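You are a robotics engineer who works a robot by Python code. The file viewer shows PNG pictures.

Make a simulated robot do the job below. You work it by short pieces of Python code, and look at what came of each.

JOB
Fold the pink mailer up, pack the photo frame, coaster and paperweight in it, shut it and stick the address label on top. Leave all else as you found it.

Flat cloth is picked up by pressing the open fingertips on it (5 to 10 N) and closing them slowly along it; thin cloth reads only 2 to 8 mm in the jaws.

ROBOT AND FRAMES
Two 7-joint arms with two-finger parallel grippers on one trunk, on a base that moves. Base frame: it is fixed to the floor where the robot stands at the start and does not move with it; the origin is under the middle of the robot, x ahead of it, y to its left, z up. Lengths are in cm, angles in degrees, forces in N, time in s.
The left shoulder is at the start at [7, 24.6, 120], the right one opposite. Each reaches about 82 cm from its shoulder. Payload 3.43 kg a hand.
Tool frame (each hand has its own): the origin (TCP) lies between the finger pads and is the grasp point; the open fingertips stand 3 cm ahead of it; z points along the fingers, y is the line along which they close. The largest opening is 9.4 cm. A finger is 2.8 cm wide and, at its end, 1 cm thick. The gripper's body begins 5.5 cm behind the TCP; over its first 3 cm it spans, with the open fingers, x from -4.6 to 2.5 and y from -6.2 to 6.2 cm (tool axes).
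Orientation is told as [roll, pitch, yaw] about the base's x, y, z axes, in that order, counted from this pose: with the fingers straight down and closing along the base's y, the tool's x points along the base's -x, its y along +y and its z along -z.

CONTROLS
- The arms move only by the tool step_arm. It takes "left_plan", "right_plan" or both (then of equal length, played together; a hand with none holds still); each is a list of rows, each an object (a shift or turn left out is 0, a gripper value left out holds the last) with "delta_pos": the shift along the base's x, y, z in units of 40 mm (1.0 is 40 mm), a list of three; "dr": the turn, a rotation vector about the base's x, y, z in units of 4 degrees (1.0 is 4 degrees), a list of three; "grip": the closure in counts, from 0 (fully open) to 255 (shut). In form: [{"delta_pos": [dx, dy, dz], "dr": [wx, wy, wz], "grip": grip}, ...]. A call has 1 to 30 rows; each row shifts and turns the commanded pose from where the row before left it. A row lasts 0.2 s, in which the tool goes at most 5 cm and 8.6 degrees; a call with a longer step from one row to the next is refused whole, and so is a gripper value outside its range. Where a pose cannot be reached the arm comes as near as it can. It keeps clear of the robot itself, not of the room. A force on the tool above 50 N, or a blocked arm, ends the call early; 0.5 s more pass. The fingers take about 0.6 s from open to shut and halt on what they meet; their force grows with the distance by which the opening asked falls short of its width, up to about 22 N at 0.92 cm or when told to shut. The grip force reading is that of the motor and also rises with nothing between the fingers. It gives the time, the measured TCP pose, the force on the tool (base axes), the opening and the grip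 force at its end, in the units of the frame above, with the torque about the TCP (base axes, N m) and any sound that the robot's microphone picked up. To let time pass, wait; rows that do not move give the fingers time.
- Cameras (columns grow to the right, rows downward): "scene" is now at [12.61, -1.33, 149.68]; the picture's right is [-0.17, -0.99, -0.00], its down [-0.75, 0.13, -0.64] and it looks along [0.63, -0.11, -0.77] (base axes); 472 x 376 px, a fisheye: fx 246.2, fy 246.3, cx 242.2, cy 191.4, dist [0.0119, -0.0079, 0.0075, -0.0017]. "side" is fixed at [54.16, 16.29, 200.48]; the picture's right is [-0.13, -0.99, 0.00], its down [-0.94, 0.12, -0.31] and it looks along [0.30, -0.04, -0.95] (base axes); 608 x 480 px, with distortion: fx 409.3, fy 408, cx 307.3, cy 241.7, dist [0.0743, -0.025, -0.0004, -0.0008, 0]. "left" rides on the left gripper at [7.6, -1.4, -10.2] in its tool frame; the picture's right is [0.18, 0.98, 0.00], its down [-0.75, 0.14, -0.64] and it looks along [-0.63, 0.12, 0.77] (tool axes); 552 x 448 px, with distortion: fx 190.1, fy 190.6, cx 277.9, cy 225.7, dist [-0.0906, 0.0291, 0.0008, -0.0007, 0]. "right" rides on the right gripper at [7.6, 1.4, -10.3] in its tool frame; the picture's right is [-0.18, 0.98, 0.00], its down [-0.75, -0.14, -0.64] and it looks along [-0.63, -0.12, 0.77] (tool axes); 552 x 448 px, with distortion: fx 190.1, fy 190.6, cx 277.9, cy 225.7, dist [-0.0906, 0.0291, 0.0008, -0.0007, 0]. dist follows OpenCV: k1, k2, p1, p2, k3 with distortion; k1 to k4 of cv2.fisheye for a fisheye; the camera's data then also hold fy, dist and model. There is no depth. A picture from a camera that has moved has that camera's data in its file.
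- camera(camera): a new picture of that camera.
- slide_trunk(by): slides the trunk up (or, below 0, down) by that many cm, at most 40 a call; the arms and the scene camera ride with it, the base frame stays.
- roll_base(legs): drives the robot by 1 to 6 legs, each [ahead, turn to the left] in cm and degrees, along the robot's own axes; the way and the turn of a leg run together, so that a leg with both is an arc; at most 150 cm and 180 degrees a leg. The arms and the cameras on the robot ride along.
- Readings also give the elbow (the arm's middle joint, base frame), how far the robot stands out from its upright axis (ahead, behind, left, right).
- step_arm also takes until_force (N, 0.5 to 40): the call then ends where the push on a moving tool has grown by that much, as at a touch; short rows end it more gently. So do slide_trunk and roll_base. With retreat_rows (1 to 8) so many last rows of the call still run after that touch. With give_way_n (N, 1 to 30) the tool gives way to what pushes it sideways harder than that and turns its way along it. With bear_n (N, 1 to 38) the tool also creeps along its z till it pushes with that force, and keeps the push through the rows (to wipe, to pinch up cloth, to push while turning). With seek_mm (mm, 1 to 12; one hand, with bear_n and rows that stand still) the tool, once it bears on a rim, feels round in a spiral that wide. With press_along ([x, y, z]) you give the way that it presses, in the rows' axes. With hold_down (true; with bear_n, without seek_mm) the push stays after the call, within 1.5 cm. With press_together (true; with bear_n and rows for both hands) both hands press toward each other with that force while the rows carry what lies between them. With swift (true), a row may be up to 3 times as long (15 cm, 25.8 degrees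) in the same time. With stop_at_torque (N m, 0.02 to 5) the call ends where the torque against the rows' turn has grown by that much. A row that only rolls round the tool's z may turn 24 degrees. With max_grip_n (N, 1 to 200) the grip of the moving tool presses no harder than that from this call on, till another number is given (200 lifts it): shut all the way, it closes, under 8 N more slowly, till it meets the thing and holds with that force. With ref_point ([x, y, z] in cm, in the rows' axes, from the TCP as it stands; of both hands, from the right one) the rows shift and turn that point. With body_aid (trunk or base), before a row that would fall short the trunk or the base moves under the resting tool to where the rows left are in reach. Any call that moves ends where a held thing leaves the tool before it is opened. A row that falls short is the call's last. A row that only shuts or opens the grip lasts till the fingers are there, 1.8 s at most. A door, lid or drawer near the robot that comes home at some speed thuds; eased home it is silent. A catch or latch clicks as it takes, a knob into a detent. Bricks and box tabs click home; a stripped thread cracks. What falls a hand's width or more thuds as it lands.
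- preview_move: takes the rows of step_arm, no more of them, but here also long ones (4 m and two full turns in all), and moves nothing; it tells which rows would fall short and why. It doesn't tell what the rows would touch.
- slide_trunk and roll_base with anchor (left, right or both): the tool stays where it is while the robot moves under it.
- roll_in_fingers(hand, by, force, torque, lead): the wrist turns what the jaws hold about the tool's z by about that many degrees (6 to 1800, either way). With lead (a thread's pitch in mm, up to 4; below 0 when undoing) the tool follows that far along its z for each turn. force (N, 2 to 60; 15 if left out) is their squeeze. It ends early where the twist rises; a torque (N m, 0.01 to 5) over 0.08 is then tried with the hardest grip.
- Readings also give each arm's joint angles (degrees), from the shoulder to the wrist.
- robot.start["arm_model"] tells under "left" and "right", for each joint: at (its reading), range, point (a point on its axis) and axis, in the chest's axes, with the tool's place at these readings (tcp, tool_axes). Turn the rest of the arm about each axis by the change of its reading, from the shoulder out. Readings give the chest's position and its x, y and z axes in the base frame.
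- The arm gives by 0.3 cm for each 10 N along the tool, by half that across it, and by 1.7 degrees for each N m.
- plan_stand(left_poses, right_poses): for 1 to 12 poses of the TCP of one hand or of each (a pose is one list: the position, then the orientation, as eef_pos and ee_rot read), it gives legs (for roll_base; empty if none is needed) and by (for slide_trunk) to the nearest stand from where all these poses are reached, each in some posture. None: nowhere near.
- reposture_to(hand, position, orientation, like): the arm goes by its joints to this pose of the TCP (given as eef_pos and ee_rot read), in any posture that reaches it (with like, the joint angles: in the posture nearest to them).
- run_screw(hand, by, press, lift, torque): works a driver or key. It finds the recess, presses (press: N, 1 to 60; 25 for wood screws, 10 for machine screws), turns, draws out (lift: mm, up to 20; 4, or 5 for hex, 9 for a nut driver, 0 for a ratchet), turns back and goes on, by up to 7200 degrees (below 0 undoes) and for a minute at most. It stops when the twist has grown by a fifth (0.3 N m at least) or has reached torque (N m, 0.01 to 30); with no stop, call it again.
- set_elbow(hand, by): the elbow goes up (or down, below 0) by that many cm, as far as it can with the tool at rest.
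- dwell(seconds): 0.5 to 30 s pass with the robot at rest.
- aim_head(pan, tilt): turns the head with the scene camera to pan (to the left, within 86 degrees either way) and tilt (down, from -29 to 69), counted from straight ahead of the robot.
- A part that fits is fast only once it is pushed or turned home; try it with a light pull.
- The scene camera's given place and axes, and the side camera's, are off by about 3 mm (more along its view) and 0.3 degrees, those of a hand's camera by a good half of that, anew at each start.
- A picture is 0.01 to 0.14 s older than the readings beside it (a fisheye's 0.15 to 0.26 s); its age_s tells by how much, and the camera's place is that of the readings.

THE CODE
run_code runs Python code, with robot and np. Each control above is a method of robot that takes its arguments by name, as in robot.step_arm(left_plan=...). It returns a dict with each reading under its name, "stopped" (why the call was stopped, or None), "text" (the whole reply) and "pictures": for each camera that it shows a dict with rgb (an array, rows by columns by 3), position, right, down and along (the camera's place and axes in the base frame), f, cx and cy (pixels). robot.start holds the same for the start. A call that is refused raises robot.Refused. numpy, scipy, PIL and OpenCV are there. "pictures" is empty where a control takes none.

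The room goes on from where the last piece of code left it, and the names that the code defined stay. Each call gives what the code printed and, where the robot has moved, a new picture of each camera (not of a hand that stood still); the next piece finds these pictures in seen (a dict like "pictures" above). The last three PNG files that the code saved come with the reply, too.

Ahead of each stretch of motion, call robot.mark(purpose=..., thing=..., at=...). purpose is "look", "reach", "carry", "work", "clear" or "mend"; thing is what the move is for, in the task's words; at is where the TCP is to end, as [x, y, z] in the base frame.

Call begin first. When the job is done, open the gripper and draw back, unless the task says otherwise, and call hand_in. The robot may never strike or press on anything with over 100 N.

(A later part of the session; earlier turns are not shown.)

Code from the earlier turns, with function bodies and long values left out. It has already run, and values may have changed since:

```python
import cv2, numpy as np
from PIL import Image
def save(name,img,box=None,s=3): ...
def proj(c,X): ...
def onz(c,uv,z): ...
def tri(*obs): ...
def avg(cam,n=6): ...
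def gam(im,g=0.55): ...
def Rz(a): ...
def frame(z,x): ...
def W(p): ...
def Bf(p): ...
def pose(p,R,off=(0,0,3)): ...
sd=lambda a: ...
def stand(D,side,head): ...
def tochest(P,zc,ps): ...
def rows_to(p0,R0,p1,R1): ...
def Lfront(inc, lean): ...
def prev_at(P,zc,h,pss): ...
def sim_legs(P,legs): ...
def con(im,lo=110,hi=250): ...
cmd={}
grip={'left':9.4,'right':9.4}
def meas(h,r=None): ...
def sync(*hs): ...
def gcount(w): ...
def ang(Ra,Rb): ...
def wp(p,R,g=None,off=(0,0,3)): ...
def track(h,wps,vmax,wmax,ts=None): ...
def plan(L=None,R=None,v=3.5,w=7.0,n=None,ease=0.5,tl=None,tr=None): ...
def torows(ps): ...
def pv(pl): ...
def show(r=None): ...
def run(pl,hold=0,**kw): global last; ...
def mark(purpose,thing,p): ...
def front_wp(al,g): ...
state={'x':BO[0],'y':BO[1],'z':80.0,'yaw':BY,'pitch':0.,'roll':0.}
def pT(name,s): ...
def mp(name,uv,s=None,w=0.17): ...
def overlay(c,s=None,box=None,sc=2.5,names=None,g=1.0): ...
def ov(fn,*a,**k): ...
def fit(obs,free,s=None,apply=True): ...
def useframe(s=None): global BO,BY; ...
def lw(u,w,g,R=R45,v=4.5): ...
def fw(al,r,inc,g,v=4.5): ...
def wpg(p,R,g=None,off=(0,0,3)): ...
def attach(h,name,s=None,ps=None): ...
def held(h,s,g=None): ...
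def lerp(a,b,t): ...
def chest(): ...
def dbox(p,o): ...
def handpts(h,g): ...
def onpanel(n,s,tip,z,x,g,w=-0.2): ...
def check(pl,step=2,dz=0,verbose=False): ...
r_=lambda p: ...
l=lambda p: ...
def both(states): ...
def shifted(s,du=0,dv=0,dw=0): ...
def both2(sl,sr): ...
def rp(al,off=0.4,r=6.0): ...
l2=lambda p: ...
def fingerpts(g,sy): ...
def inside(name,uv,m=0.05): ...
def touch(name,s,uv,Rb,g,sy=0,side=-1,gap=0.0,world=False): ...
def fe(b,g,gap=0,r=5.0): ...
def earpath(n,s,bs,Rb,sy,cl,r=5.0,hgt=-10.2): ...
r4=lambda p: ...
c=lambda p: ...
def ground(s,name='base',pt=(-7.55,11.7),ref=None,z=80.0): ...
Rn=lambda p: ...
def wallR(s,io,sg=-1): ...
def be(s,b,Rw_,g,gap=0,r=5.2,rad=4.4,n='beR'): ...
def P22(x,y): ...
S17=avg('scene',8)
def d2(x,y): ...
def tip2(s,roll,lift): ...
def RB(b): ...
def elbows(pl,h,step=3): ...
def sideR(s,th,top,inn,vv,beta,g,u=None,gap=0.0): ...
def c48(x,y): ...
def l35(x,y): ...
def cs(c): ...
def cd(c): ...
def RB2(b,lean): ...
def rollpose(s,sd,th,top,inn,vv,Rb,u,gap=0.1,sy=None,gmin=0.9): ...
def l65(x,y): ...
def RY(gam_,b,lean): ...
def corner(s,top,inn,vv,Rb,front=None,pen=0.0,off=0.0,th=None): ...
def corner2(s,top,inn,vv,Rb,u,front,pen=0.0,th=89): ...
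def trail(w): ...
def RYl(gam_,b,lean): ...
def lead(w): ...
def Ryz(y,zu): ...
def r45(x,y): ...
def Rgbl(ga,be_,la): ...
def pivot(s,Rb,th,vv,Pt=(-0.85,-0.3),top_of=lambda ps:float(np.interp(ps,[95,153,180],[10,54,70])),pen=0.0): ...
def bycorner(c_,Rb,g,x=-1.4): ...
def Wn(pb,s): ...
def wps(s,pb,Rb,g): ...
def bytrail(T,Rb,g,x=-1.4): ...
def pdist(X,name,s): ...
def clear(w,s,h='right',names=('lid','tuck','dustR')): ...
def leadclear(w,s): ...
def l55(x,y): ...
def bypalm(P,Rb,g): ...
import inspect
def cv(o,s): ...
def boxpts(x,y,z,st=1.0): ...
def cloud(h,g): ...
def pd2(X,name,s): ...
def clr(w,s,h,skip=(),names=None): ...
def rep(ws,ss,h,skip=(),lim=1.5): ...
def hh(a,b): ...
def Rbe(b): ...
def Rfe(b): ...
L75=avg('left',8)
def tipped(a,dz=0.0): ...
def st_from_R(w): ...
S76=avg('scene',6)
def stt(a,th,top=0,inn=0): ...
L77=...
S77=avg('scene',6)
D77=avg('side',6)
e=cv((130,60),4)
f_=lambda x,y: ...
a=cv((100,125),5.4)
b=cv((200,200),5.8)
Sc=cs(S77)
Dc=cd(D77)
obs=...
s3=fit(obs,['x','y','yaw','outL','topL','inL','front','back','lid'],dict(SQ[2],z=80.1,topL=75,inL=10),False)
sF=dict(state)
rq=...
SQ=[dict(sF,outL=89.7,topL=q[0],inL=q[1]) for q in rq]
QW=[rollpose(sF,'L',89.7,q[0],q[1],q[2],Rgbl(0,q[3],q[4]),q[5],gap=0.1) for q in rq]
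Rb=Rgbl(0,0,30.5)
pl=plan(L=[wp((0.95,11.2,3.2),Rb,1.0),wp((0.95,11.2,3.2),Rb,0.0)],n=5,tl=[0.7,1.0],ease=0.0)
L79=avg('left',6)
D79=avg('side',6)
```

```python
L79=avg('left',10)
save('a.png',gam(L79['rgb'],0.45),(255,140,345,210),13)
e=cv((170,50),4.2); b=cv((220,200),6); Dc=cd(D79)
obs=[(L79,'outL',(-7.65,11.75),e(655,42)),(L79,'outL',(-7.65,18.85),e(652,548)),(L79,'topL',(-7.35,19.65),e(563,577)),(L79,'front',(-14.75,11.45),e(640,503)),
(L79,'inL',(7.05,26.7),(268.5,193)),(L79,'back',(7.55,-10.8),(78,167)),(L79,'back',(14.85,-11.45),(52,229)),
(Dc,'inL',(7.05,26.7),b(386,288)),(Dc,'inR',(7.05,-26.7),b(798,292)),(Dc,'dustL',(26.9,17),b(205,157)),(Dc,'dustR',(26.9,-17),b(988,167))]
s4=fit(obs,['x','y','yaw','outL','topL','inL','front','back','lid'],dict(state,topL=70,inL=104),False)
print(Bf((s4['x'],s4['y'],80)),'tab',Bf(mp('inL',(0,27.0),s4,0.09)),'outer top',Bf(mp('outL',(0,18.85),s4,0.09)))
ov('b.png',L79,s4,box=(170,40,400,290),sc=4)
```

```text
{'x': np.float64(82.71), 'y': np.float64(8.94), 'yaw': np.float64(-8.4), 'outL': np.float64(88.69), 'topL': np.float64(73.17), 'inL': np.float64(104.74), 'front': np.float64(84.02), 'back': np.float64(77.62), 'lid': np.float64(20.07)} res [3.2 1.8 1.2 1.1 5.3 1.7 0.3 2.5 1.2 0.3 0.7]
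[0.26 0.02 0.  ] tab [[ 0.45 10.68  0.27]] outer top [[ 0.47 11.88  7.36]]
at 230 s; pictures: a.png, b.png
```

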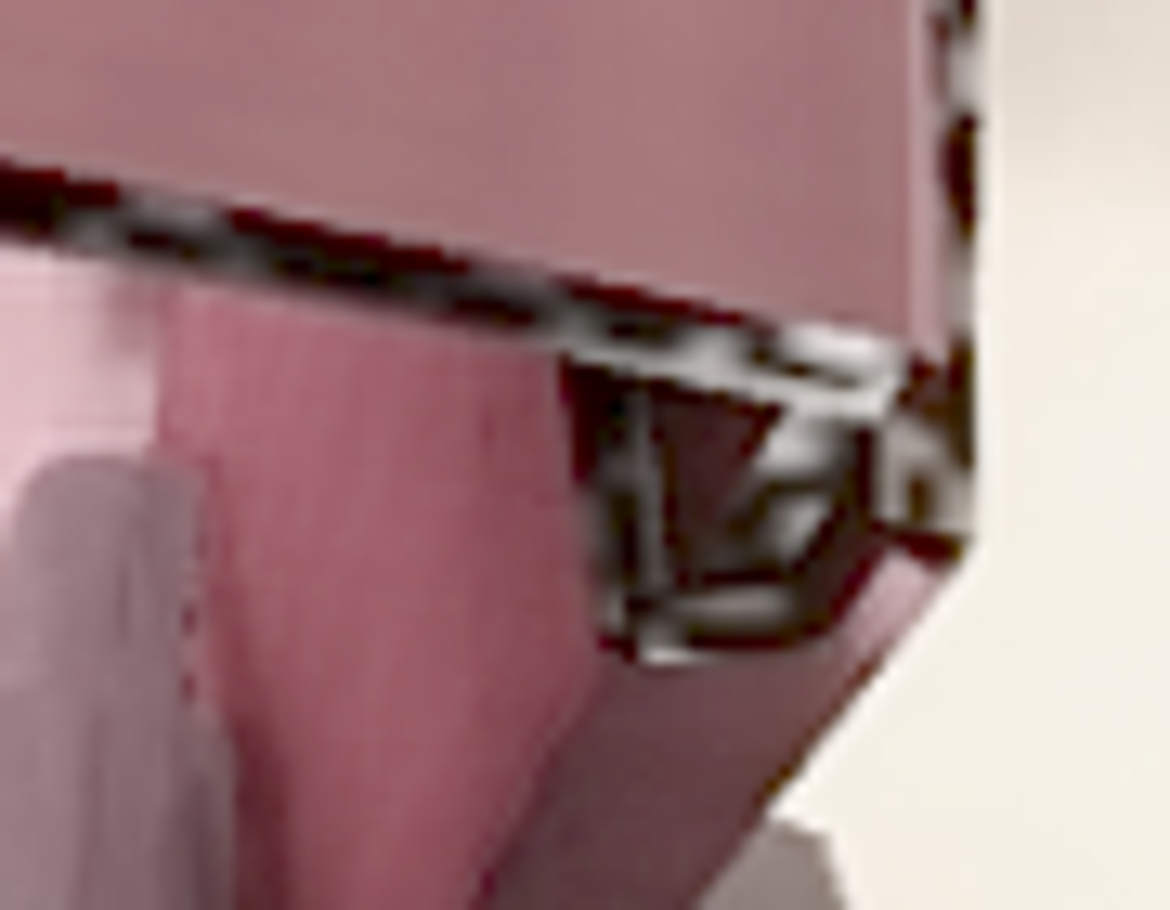

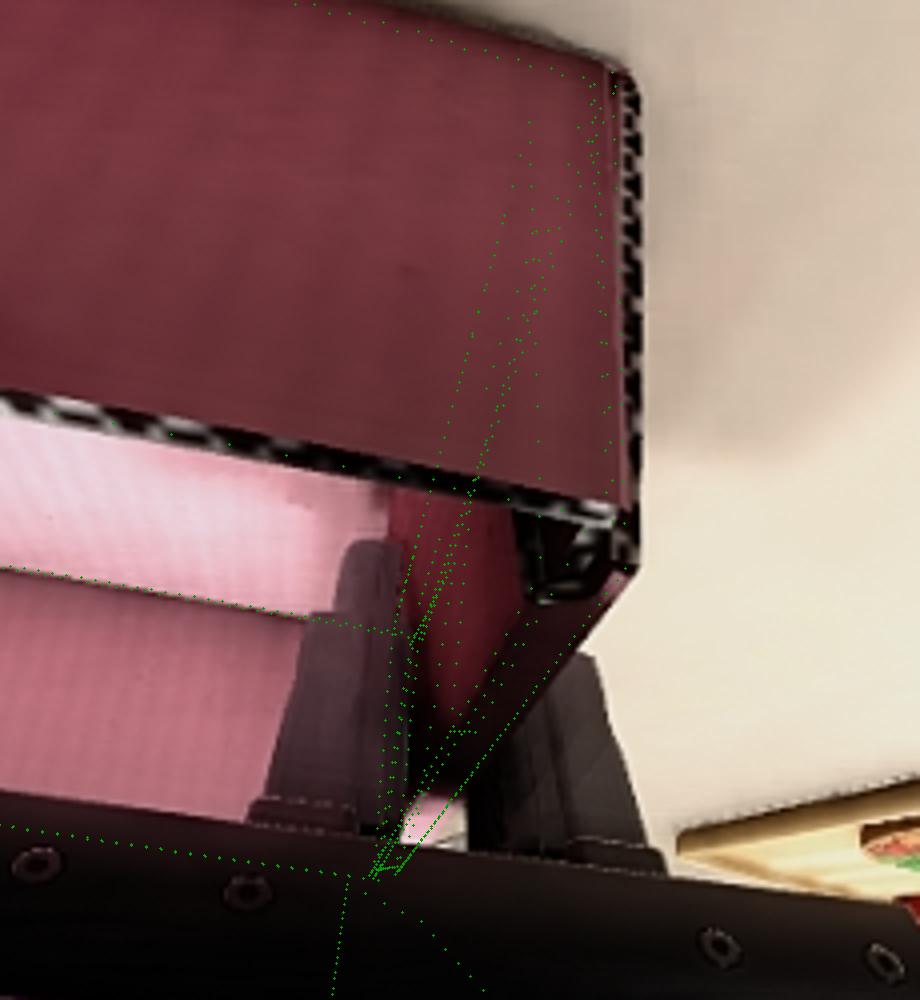

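```python
Rb=Rgbl(0,0,30)
pl=plan(L=[wp((0.95,10.9,3.2),Rb,2.7),wp((1.1,10.8,2.1),Rb,2.8),wp((1.1,11.3,2.1),Rb,1.0),wp((1.1,11.35,2.1),Rb,0.0)],n=9,tl=[0.2,0.55,0.88,1.0],ease=0.0)
mark('work','left inner wall of the mailer',pl['left'][-1][0]); run(pl,hold=3)
L80=avg('left',6); D80=avg('side',6)
save('a.png',gam(L80['rgb'],0.55),(170,50,400,290),4.2); save('b.png',gam(D80['rgb'],0.8),(220,200,410,330),6)
```

```text
t 233.0 stopped: None []
  l tip [ 0.96 11.33  2.37] z [ 0.5  -0.01 -0.87] x [-0.87 -0.   -0.5 ] F [-0.61 -1.49  7.  ] T [-0.25  0.06  0.01] w 1.55 gf 13.6 dev 0.31 0.5 q [142.  -9.  21. 126.  54.  26. -41.]
  r tip [  0.56 -11.54   1.49] z [ 0.51 -0.01 -0.86] x [-0.86  0.   -0.51] F [1.78 1.04 1.2 ] T [ 0.1   0.49 -0.09] w 1.32 gf 22.6 dev 0.53 1.3 q [  89.   42.   70.  121. -111.  -79.  106.]
  >> left joints allow a turn about the tool's z of: [10.0, -350.0]
at 233 s; pictures: scene, left, side, a.png, b.png
```

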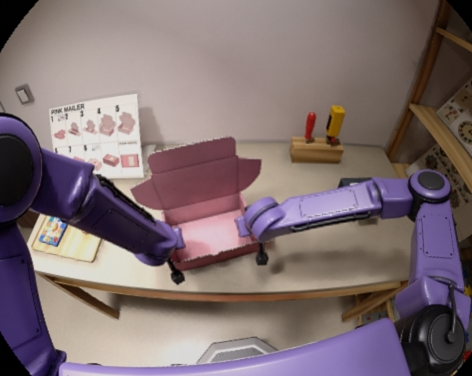

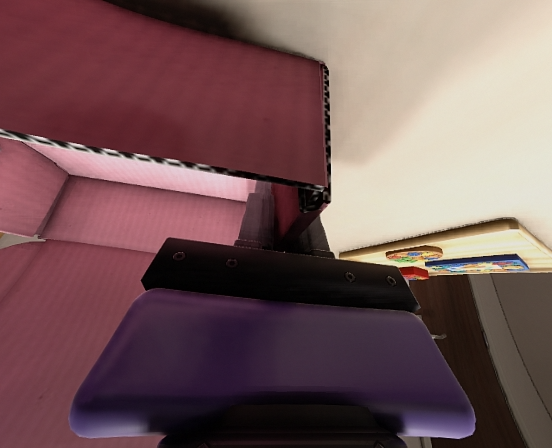

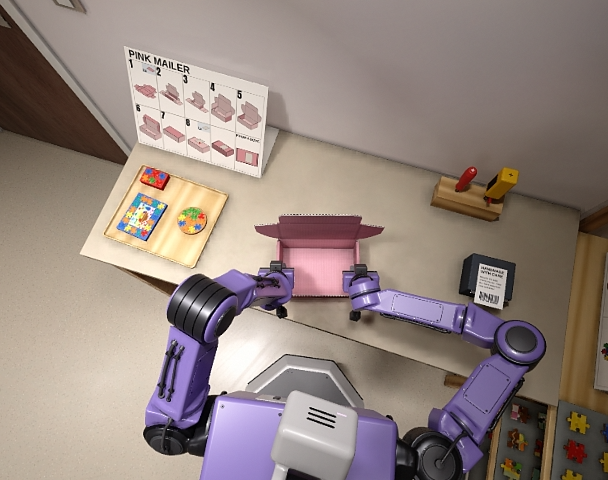

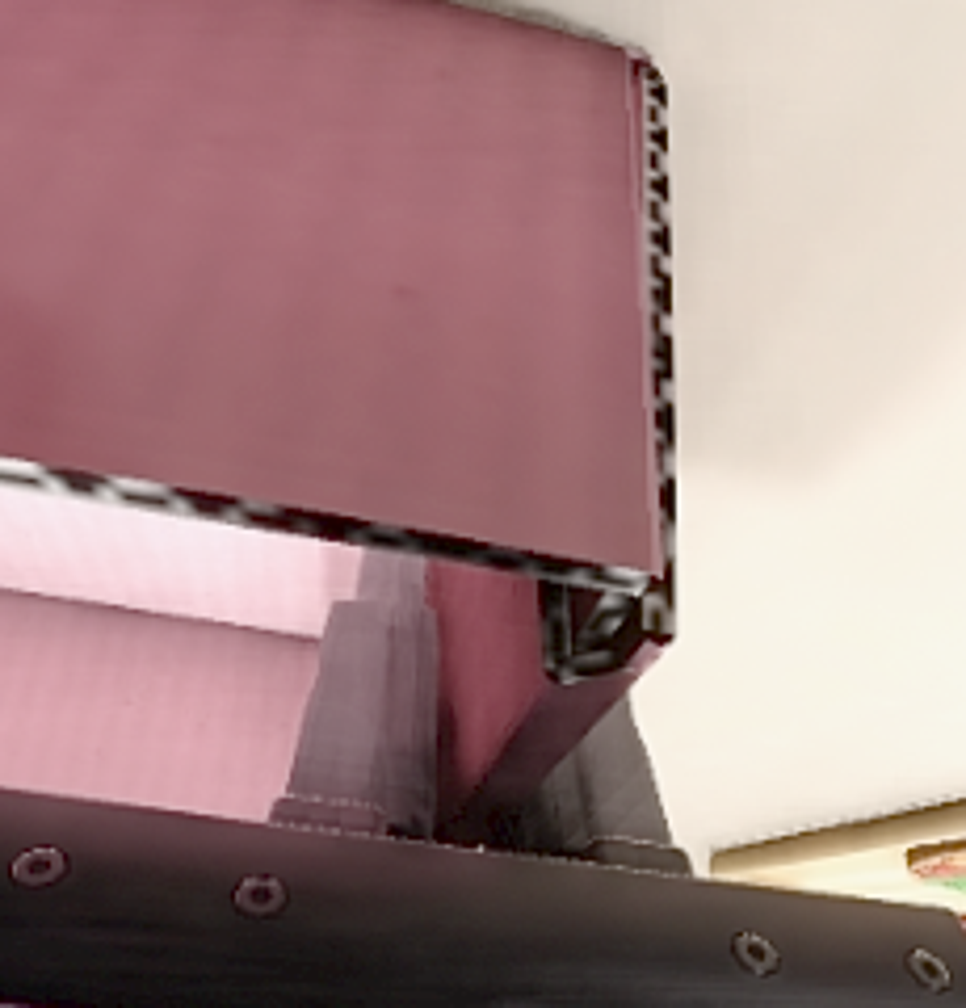

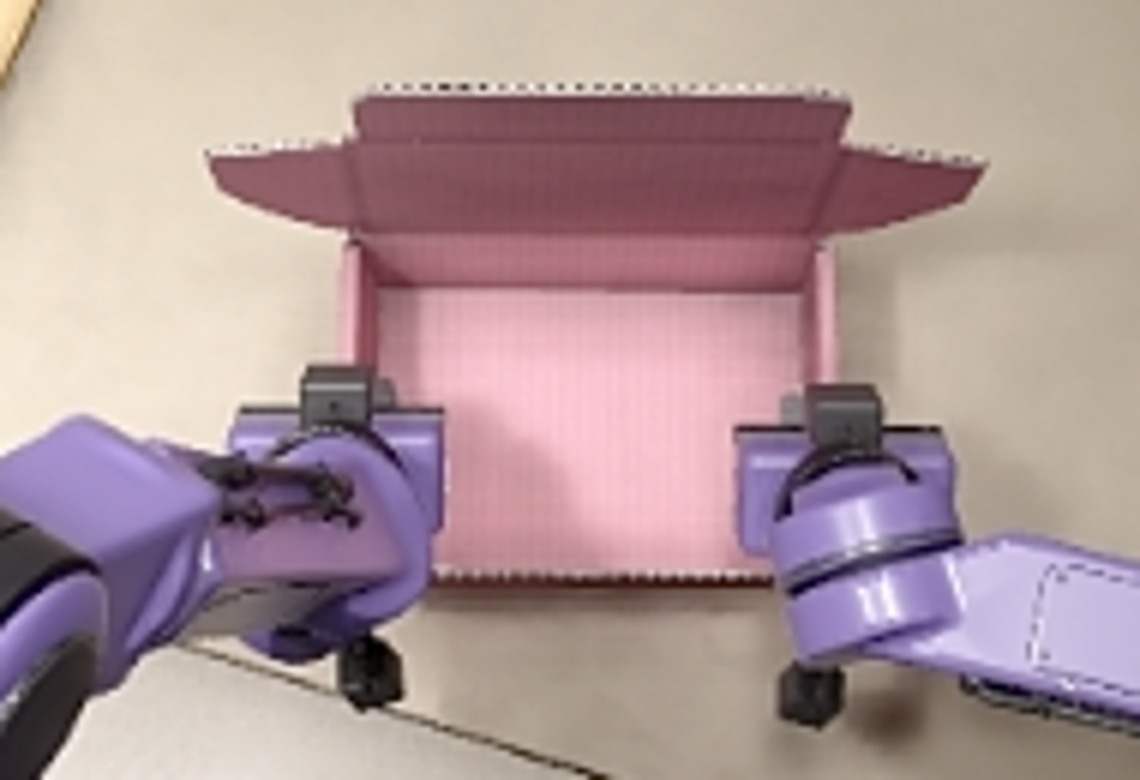

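```python
p,Rr=cmd['left']
pl=plan(L=[(p+np.array([0,0,0.35]),Rr,0.0)],n=2,ease=0.0)
mark('work','left inner wall of the mailer',pl['left'][-1][0]); run(pl,hold=3)
L80=avg('left',6); D80=avg('side',10); R80=avg('right',4); S80=avg('scene',6)
save('a.png',gam(L80['rgb'],0.55),(170,50,400,290),4.2); save('b.png',gam(D80['rgb'],0.8),(265,230,370,290),11)
```

```text
t 234.7 stopped: None []
  l tip [ 0.93 11.51  2.47] z [ 0.5   0.   -0.87] x [-0.87  0.   -0.5 ] F [ 0.44 -0.25 -0.3 ] T [-0.13  0.01  0.03] w 1.29 gf 21.7 dev 0.23 0.2 q [142. -10.  21. 126.  53.  26. -41.]
  r tip [  0.62 -11.5    1.53] z [ 0.51 -0.01 -0.86] x [-0.86  0.   -0.51] F [-0.33  0.97  1.7 ] T [0.15 0.14 0.02] w 1.32 gf 22.1 dev 0.56 1.1 q [  89.   43.   70.  121. -111.  -79.  106.]
  >> left joints allow a turn about the tool's z of: [10.0, -350.0]
at 235 s; pictures: scene, side, a.png, b.png
```

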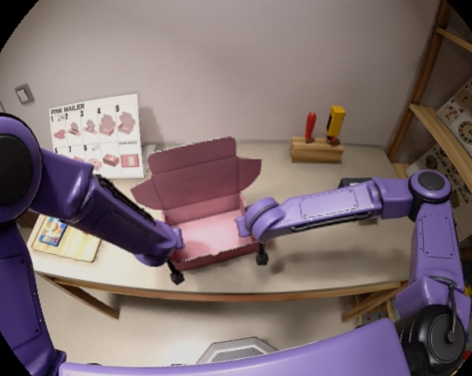

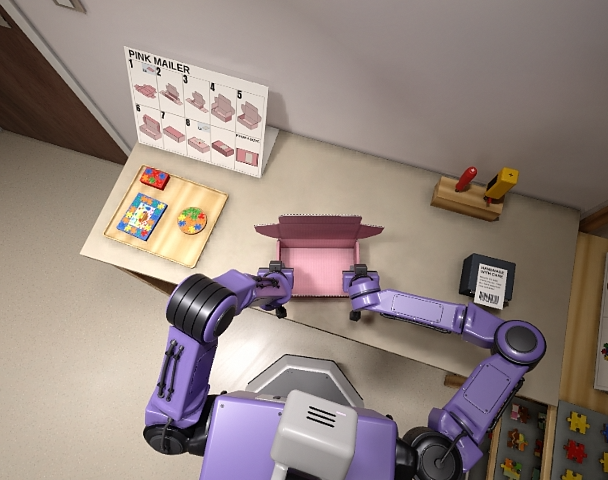

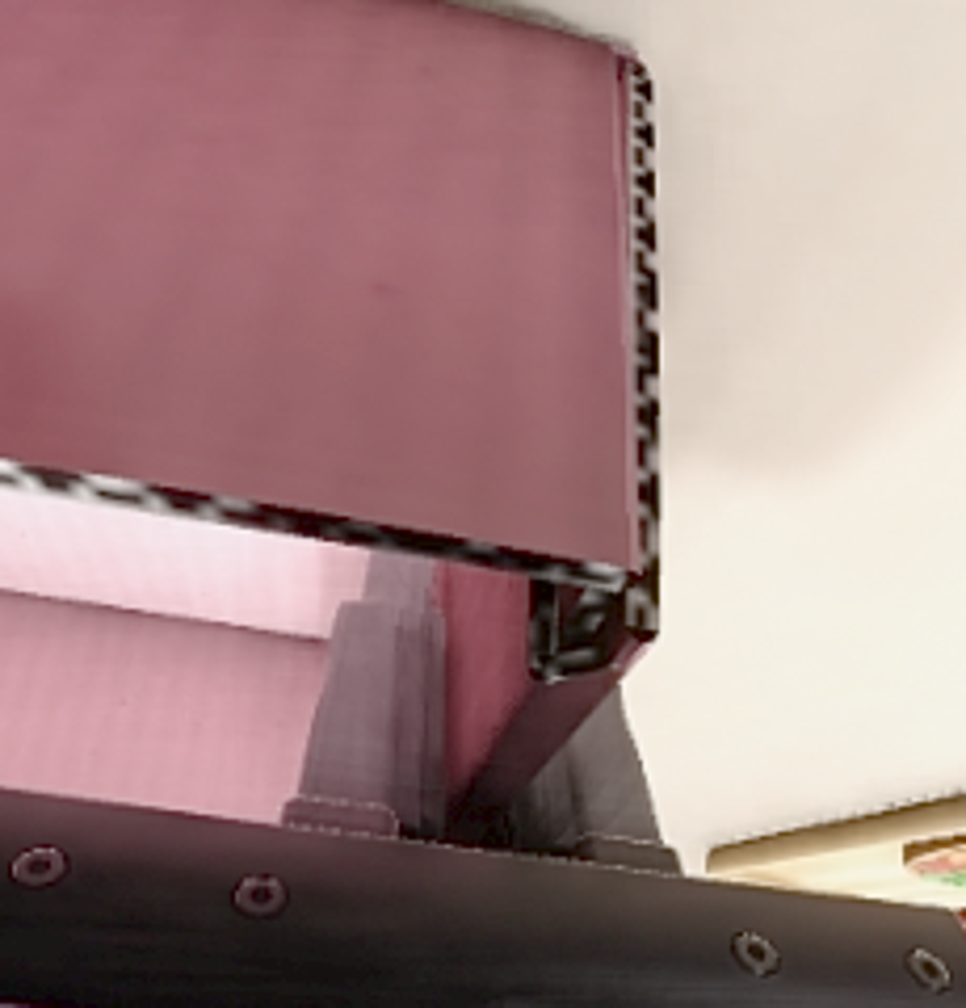

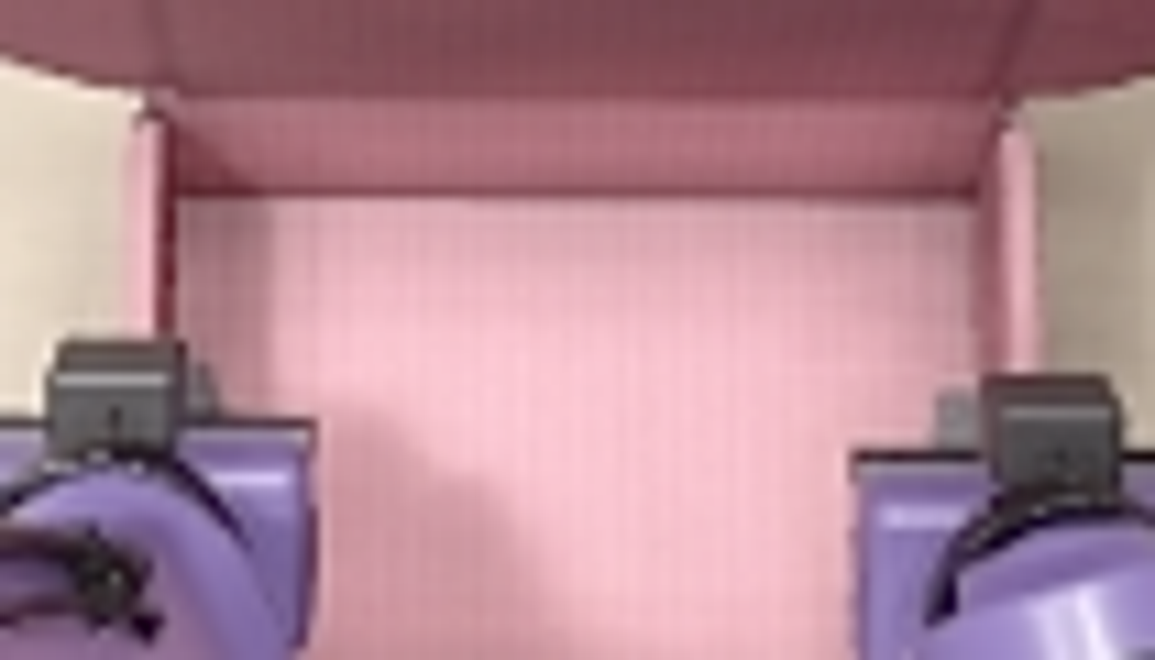

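```python
p0,R0=meas('left')
mark('work','left inner wall of the mailer',p0+np.array([0,0,-1.1]))
last=robot.step_arm(left_plan=torows([(p0,R0,0.0)]*6),bear_n=33,press_along=[0,0,-1],max_grip_n=9)
show()
L81=avg('left',6)
save('a.png',gam(L81['rgb'],0.55),(170,50,400,290),4.2)
```

```text
t 236.1 stopped: None [('heard', 'click, click')]
  l tip [ 0.76 11.52  1.14] z [ 0.49  0.   -0.87] x [-0.87  0.   -0.49] F [ 0.77 -2.02 23.7 ] T [0.02 0.75 0.  ] w 1.37 gf 9.0 dev 1.33 0.9 q [140. -10.  21. 125.  52.  27. -40.]
  r tip [  0.52 -11.54   1.49] z [ 0.51 -0.01 -0.86] x [-0.86  0.   -0.51] F [0.81 1.52 0.3 ] T [ 0.13  0.44 -0.09] w 1.32 gf 21.9 dev 0.52 1.3 q [  89.   42.   70.  121. -111.  -79.  106.]
  >> left joints allow a turn about the tool's z of: [10.0, -350.0]
  >> heard: click, click
at 236 s; pictures: scene, left, side, a.png
```

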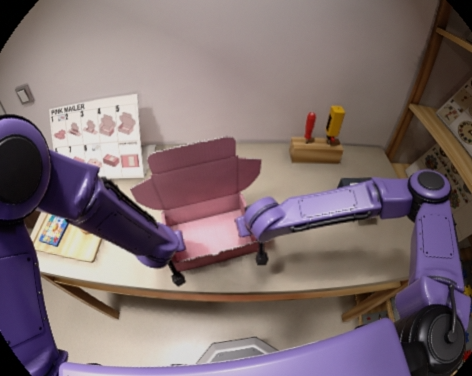

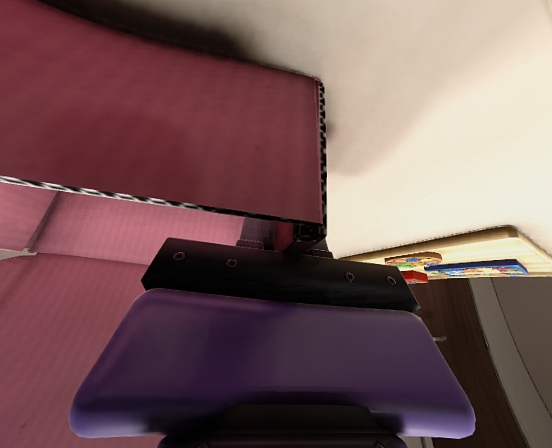

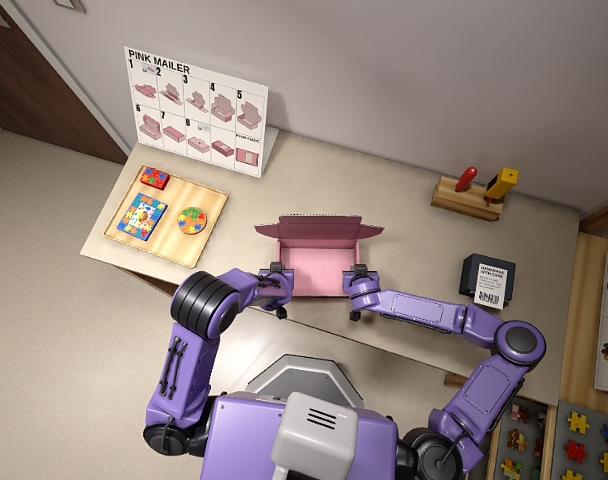

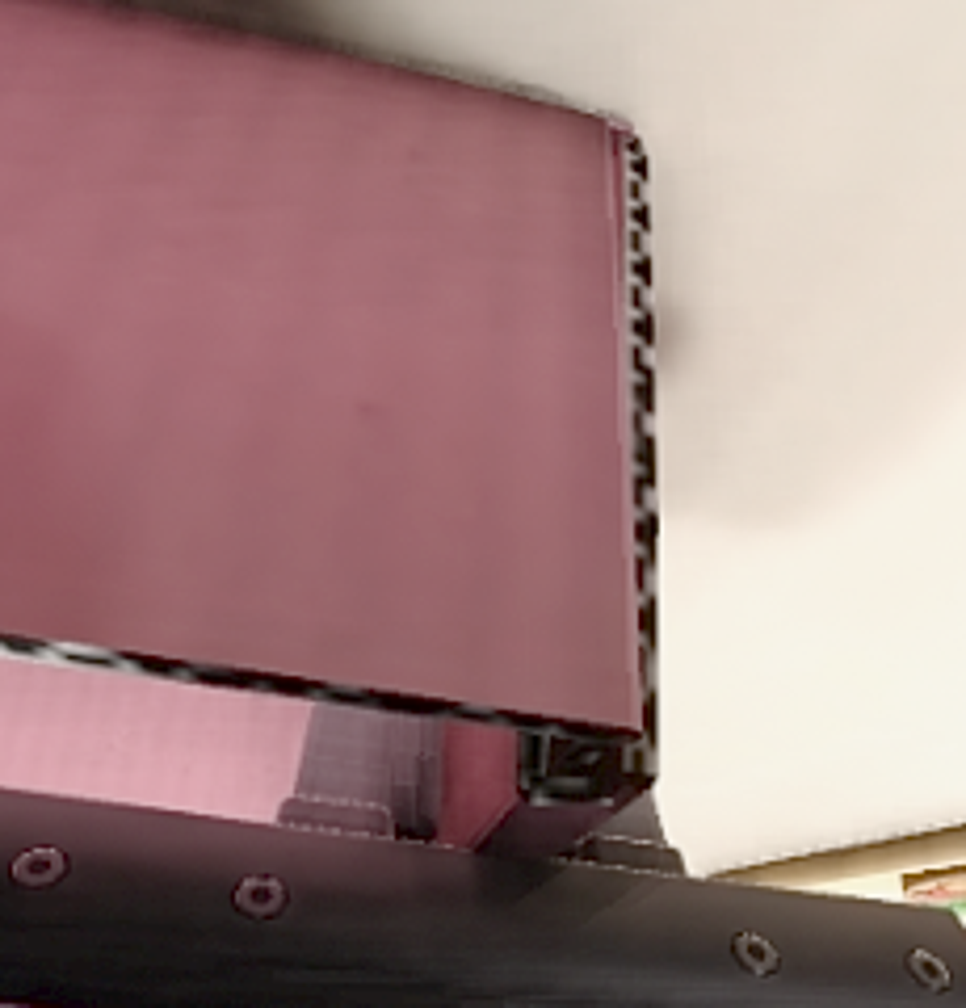

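```python
pL,RL=meas('left'); cmd['left']=(pL-np.array([0,0,0.95]),RL)
D82=avg('side',24)
save('a.png',D82['rgb'],(95,155,240,275),8)
save('b.png',gam(L79['rgb'],1.0),(330,200,552,290),5.5)
save('c.png',gam(S17['rgb'],0.9),(15,160,150,260),9)
print(S17['position'],S76['position'],D82['position'])
```

```text
[ 47.97  15.58 142.25] [ 47.93  15.56 141.36] [ 54.16  16.29 200.48]
at 236 s; pictures: a.png, b.png, c.png
```

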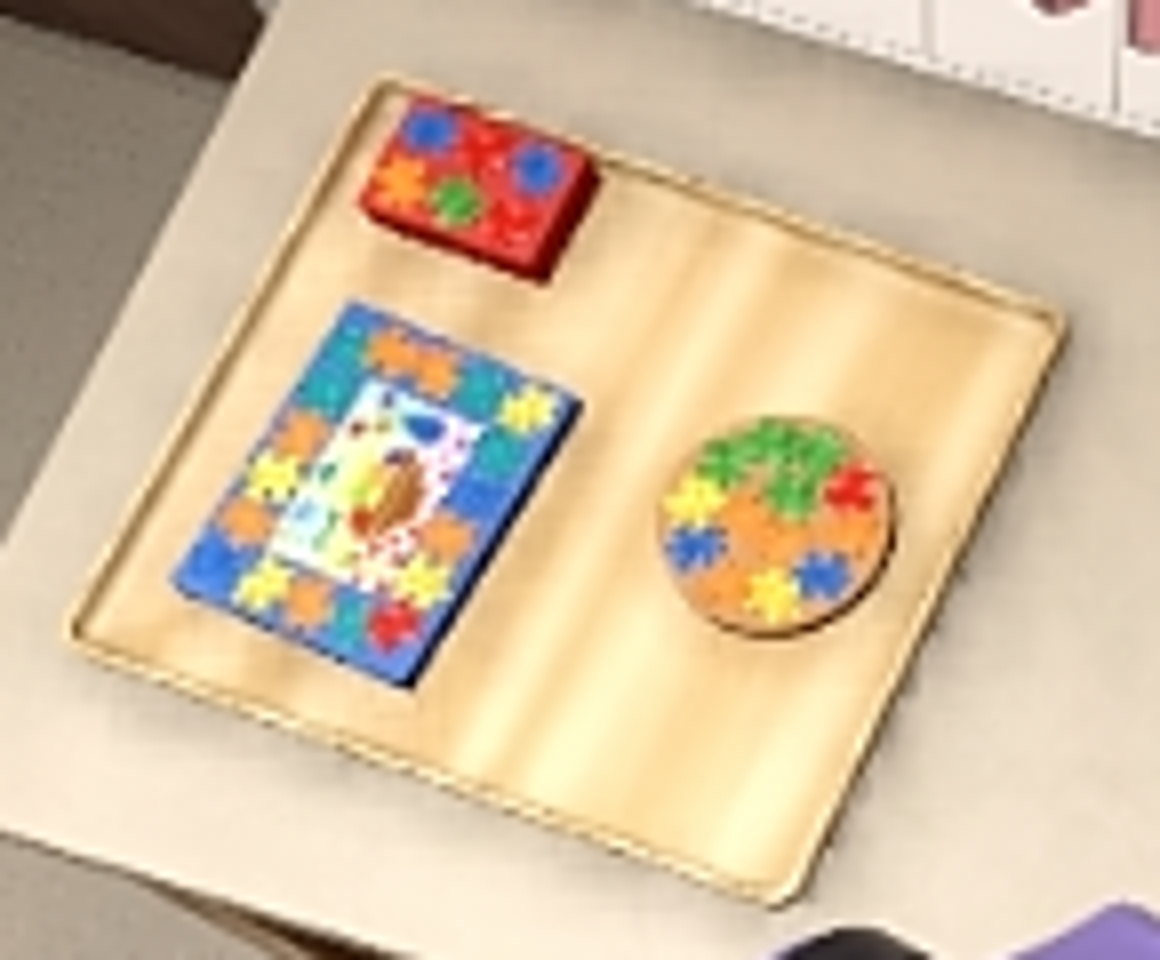

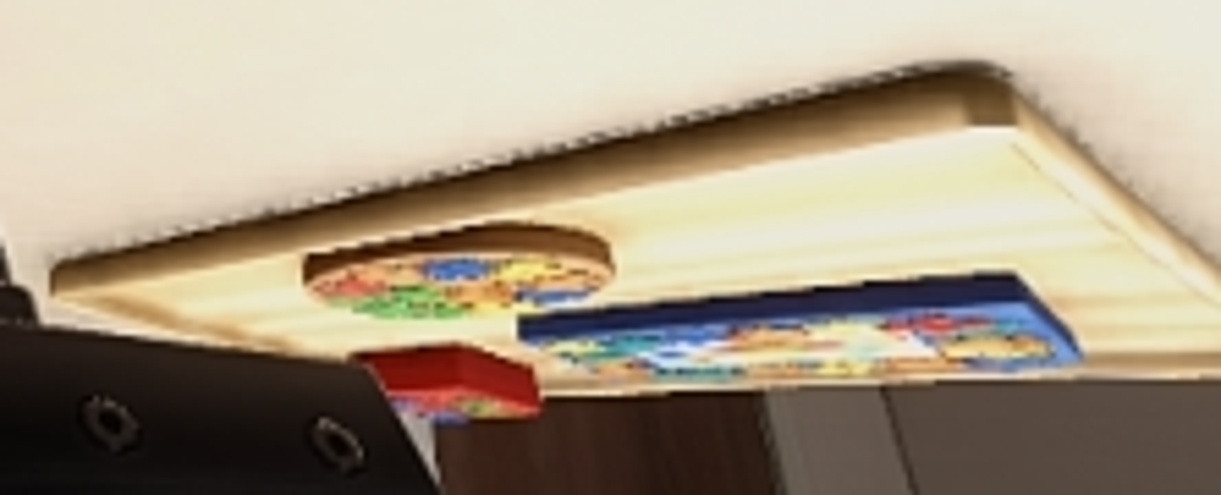

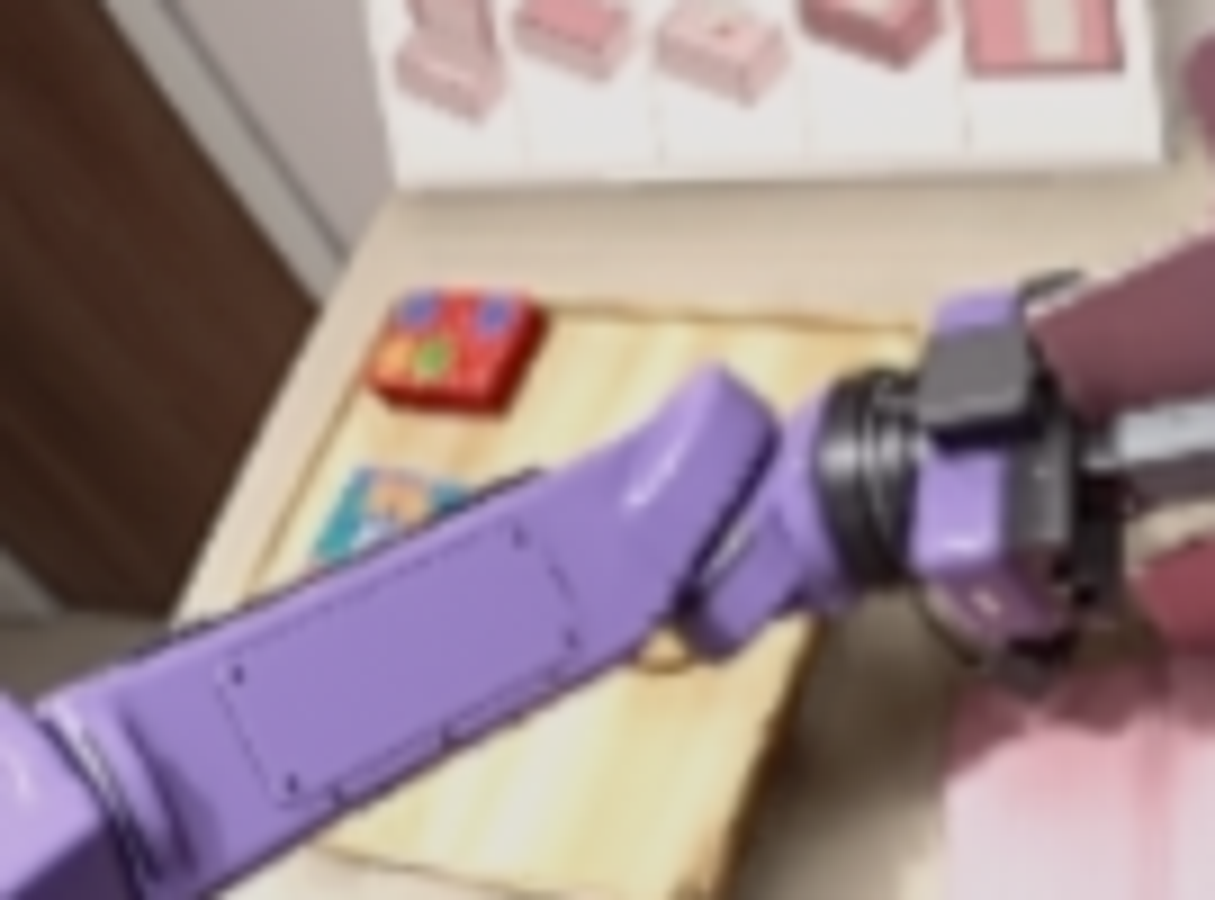

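```python
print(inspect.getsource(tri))
d8=cv((95,155),8); l5=cv((330,200),5.5)
for nm,Dc in(('cd',cd(D82)),('raw',D82)):
    print(nm)
    for n,pd_,pl_ in [('fr NR top',(404,680),(1015,303)),('fr FR top',(574,395),(518,338)),('fr NL top',(170,583),(1083,360)),('fr NR bot',(413,690),(1015,273)),('fr FR bot',(585,402),(518,315)),
                  ('pw NR bot',(548,286),(455,343)),('pw NR top',(537,262),(462,392)),('pw NL top',(360,200),(540,408)),('tray NR top',(790,905),(990,126)),('tray FR top',(1068,315),(52,295))]:
        print(' ',n,tri([(Dc,d8(*pd_)),(L79,l5(*pl_))]))
    F=np.array([onz(Dc,d8(*p),81.9)[0] for p in[(350,300),(574,395),(404,680),(170,583)]]); print(F.round(1),np.linalg.norm(F-np.roll(F,-1,0),axis=1).round(2))
    F=np.array([onz(Dc,d8(*p),83.2)[0] for p in[(413,95),(588,150),(537,262),(360,200)]]); print(F.round(1),np.linalg.norm(F-np.roll(F,-1,0),axis=1).round(2))
```

```text
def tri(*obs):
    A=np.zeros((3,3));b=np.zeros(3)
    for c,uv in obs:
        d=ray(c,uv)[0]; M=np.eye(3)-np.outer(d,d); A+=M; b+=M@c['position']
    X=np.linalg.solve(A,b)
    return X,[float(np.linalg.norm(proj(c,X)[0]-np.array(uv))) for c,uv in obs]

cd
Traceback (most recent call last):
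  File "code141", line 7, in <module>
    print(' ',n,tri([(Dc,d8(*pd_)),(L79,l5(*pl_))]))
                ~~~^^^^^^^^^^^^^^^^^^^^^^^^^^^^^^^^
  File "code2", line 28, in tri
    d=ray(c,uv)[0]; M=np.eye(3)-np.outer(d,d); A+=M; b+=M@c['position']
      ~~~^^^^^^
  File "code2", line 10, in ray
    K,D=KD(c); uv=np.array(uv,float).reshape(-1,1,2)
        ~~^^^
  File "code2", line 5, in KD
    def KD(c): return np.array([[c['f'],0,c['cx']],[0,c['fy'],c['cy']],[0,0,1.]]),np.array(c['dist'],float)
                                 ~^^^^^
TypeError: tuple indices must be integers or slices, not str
at 236 s; pictures: none, as the robot has not moved
```

```python
for nm,Dc in(('cd',cd(D82)),('raw',D82)):
    print(nm)
    for n,pd_,pl_ in [('fr NR top',(404,680),(1015,303)),('fr FR top',(574,395),(518,338)),('fr NL top',(170,583),(1083,360)),('fr NR bot',(413,690),(1015,273)),('fr FR bot',(585,402),(518,315)),
                  ('pw NR bot',(548,286),(455,343)),('pw NR top',(537,262),(462,392)),('pw NL top',(360,200),(540,408)),('tray NR top',(790,905),(990,126)),('tray FR top',(1068,315),(52,295))]:
        X,r=tri((Dc,d8(*pd_)),(L79,l5(*pl_))); print(' ',n,X.round(2),np.round(r,1))
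    F=np.array([onz(Dc,d8(*p),81.9)[0] for p in[(350,300),(574,395),(404,680),(170,583)]]); print(F.round(1),np.linalg.norm(F-np.roll(F,-1,0),axis=1).round(2))
    F=np.array([onz(Dc,d8(*p),83.2)[0] for p in[(413,95),(588,150),(537,262),(360,200)]]); print(F.round(1),np.linalg.norm(F-np.roll(F,-1,0),axis=1).round(2))
save('a.png',gam(L75['rgb'],1.0),(400,270,552,400),8)
save('b.png',gam(S76['rgb'],0.9),(15,175,130,275),10)
```

```text
cd
  fr NR top [99.1  59.02 81.37] [0.7 2. ]
  fr FR top [110.07  52.38  81.3 ] [0.6 1.1]
  fr NL top [104.15  67.6   81.38] [0.7 2.2]
  fr NR bot [98.93 59.03 80.52] [0.5 1.5]
  fr FR bot [110.05  52.34  80.41] [0.2 0.3]
  pw NR bot [115.23  53.5   80.53] [0.5 0.7]
  pw NR top [115.12  53.31  82.72] [0.1 0.1]
  pw NL top [118.83  60.07  82.4 ] [0.2 0.3]
  tray NR top [88.42 45.06 81.49] [0.9 3.9]
  tray FR top [110.95  33.39  81.32] [0.4 0.6]
[[114.8  60.7  81.9]
 [109.7  52.3  81.9]
 [ 98.7  58.9  81.9]
 [103.7  67.5  81.9]] [ 9.83 12.76  9.91 12.91]
[[122.7  57.7  83.2]
 [119.5  51.1  83.2]
 [114.9  53.2  83.2]
 [118.3  59.8  83.2]] [7.39 5.07 7.5  4.83]
raw
  fr NR top [99.39 59.84 81.18] [1.5 4.5]
  fr FR top [110.39  53.09  81.15] [1.8 2.9]
  fr NL top [104.44  68.43  81.22] [1.5 4.4]
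  fr NR bot [99.23 59.87 80.3 ] [1.3 3.9]
  fr FR bot [110.38  53.06  80.23] [1.3 2.2]
  pw NR bot [115.55  54.2   80.38] [1.7 2.4]
  pw NR top [115.42  53.99  82.6 ] [1.3 1.8]
  pw NL top [119.13  60.77  82.28] [1.4 1.9]
  tray NR top [88.72 45.9  81.19] [1.6 7.3]
  tray FR top [111.15  33.93  81.23] [1.  1.6]
[[114.8  61.7  81.9]
 [109.7  53.3  81.9]
 [ 98.7  59.8  81.9]
 [103.8  68.4  81.9]] [ 9.82 12.74  9.91 12.89]
[[122.7  58.6  83.2]
 [119.5  52.   83.2]
 [114.9  54.1  83.2]
 [118.3  60.7  83.2]] [7.38 5.06 7.5  4.83]
at 236 s; pictures: a.png, b.png
```

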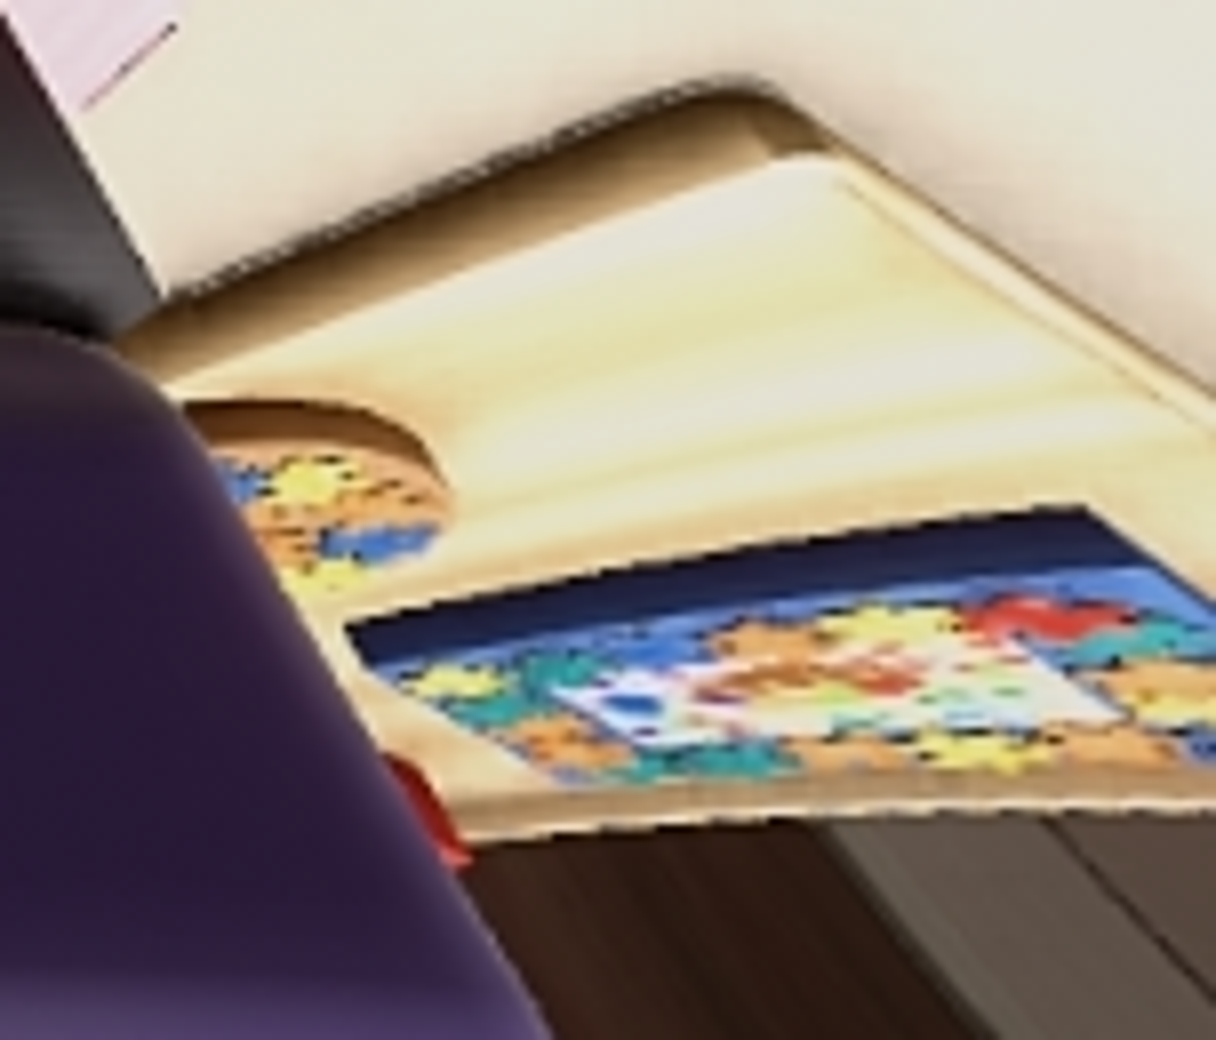

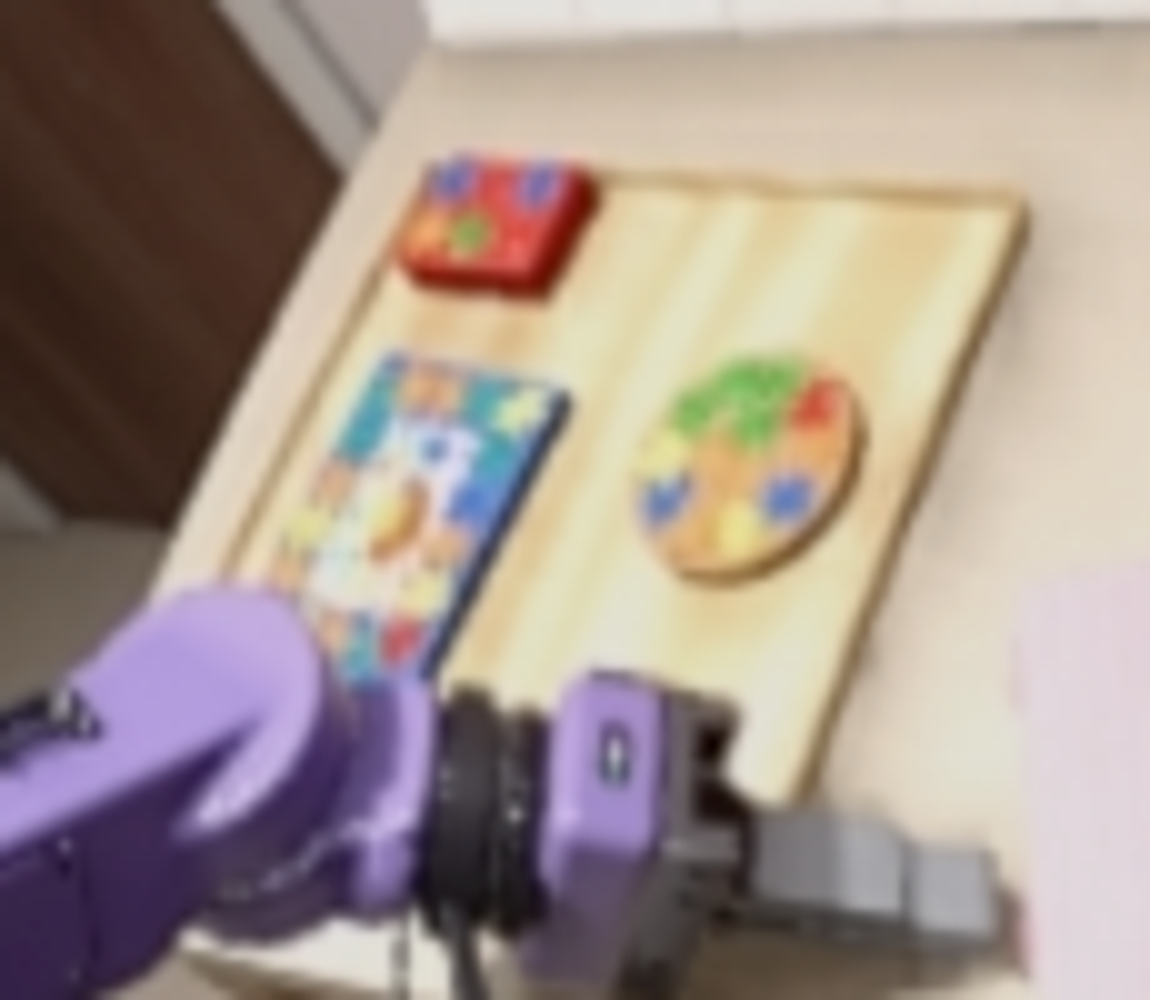

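```python
def orth2(c,cen,yaw,z,half=9,res=50):
    n=int(2*half*res); a=(np.arange(n)+.5)/res-half
    U,V=np.meshgrid(-a,-a,indexing='ij'); P=np.stack([U,V,0*U],-1).reshape(-1,3)@Rz(yaw).T+np.array([cen[0],cen[1],z])
    uv=proj(c,P).reshape(n,n,2).astype(np.float32); im=cv2.remap(c['rgb'],uv[...,0],uv[...,1],cv2.INTER_CUBIC)
    return im
def grid(im,half,res=50):
    im=im.copy()
    for k in range(-int(half),int(half)+1):
        i=int((half+k)*res)
        if 0<=i<im.shape[0]: im[i,::10]=(0,0,0); im[::10,i]=(0,0,0)
    return im
Dc=cd(D82)
A=orth2(Dc,(107.1,59.95),-31,81.4); B=orth2(Dc,(103.6,45.4),-31,81.1)
Image.fromarray(grid(A,9)).save('a.png'); Image.fromarray(grid(B,9)).save('b.png')
# blue-ness profile across the frame
f=A.astype(float); bl=f[...,2]-f[...,0]
def edges(pr,lo_idx,hi_idx):
    return pr
for nm,pr in (('across far',bl[140:165].mean(0)),('across near',bl[735:760].mean(0)),('along L',bl[:,212:235].mean(1)),('along R',bl[:,660:685].mean(1))):
    print(nm,' '.join('%d'%x for x in pr[::10]))
```

```text
across far -48 -55 -63 -70 -75 -77 -78 -76 -71 -67 -69 -69 -71 -73 -75 -77 -78 -75 -63 -38 -1 37 68 87 94 92 85 72 50 21 -12 -40 -49 -41 -22 -8 -2 -3 -8 -14 -24 -34 -44 -52 -50 -34 -3 27 57 74 84 87 88 87 85 83 78 71 54 30 0 -28 -44 -47 -41 -29 -12 10 28 36 24 -1 -34 -61 -76 -92 -96 -97 -98 -96 -94 -90 -84 -79 -74 -69 -65 -62 -63 -69
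across near -42 -42 -43 -47 -54 -62 -69 -73 -75 -75 -75 -72 -70 -76 -80 -81 -78 -66 -40 2 54 100 132 147 152 151 151 151 148 133 102 56 -1 -52 -89 -105 -103 -81 -54 -20 2 3 -19 -55 -88 -103 -105 -94 -71 -31 16 64 100 122 131 133 126 114 97 77 58 39 25 22 38 67 97 113 113 95 61 21 -20 -56 -78 -92 -97 -99 -99 -99 -100 -98 -95 -89 -82 -74 -65 -58 -55 -53
along L -89 -89 -88 -88 -88 -88 -89 -90 -92 -92 -90 -76 -52 -9 32 72 93 105 105 106 104 107 109 111 112 111 110 110 112 112 115 112 111 107 104 89 66 25 -11 -41 -47 -46 -42 -50 -58 -57 -49 -40 -45 -55 -67 -85 -94 -88 -73 -48 -30 -34 -48 -71 -87 -99 -99 -84 -47 4 58 98 125 137 144 145 145 141 140 133 122 97 58 6 -39 -71 -86 -91 -93 -94 -96 -97 -98 -99
along R -71 -71 -70 -70 -71 -72 -73 -74 -76 -78 -77 -69 -49 -22 3 17 12 -4 -26 -42 -47 -35 -12 20 46 73 91 108 116 118 115 113 111 113 116 120 125 131 135 134 135 130 124 111 92 63 32 3 -17 -32 -30 -20 -4 4 8 2 -4 -16 -34 -42 -42 -23 -3 12 19 19 13 -4 -16 -18 2 36 68 92 104 114 116 107 78 34 -15 -52 -74 -82 -84 -84 -84 -84 -83 -83
at 236 s; pictures: a.png, b.png
```

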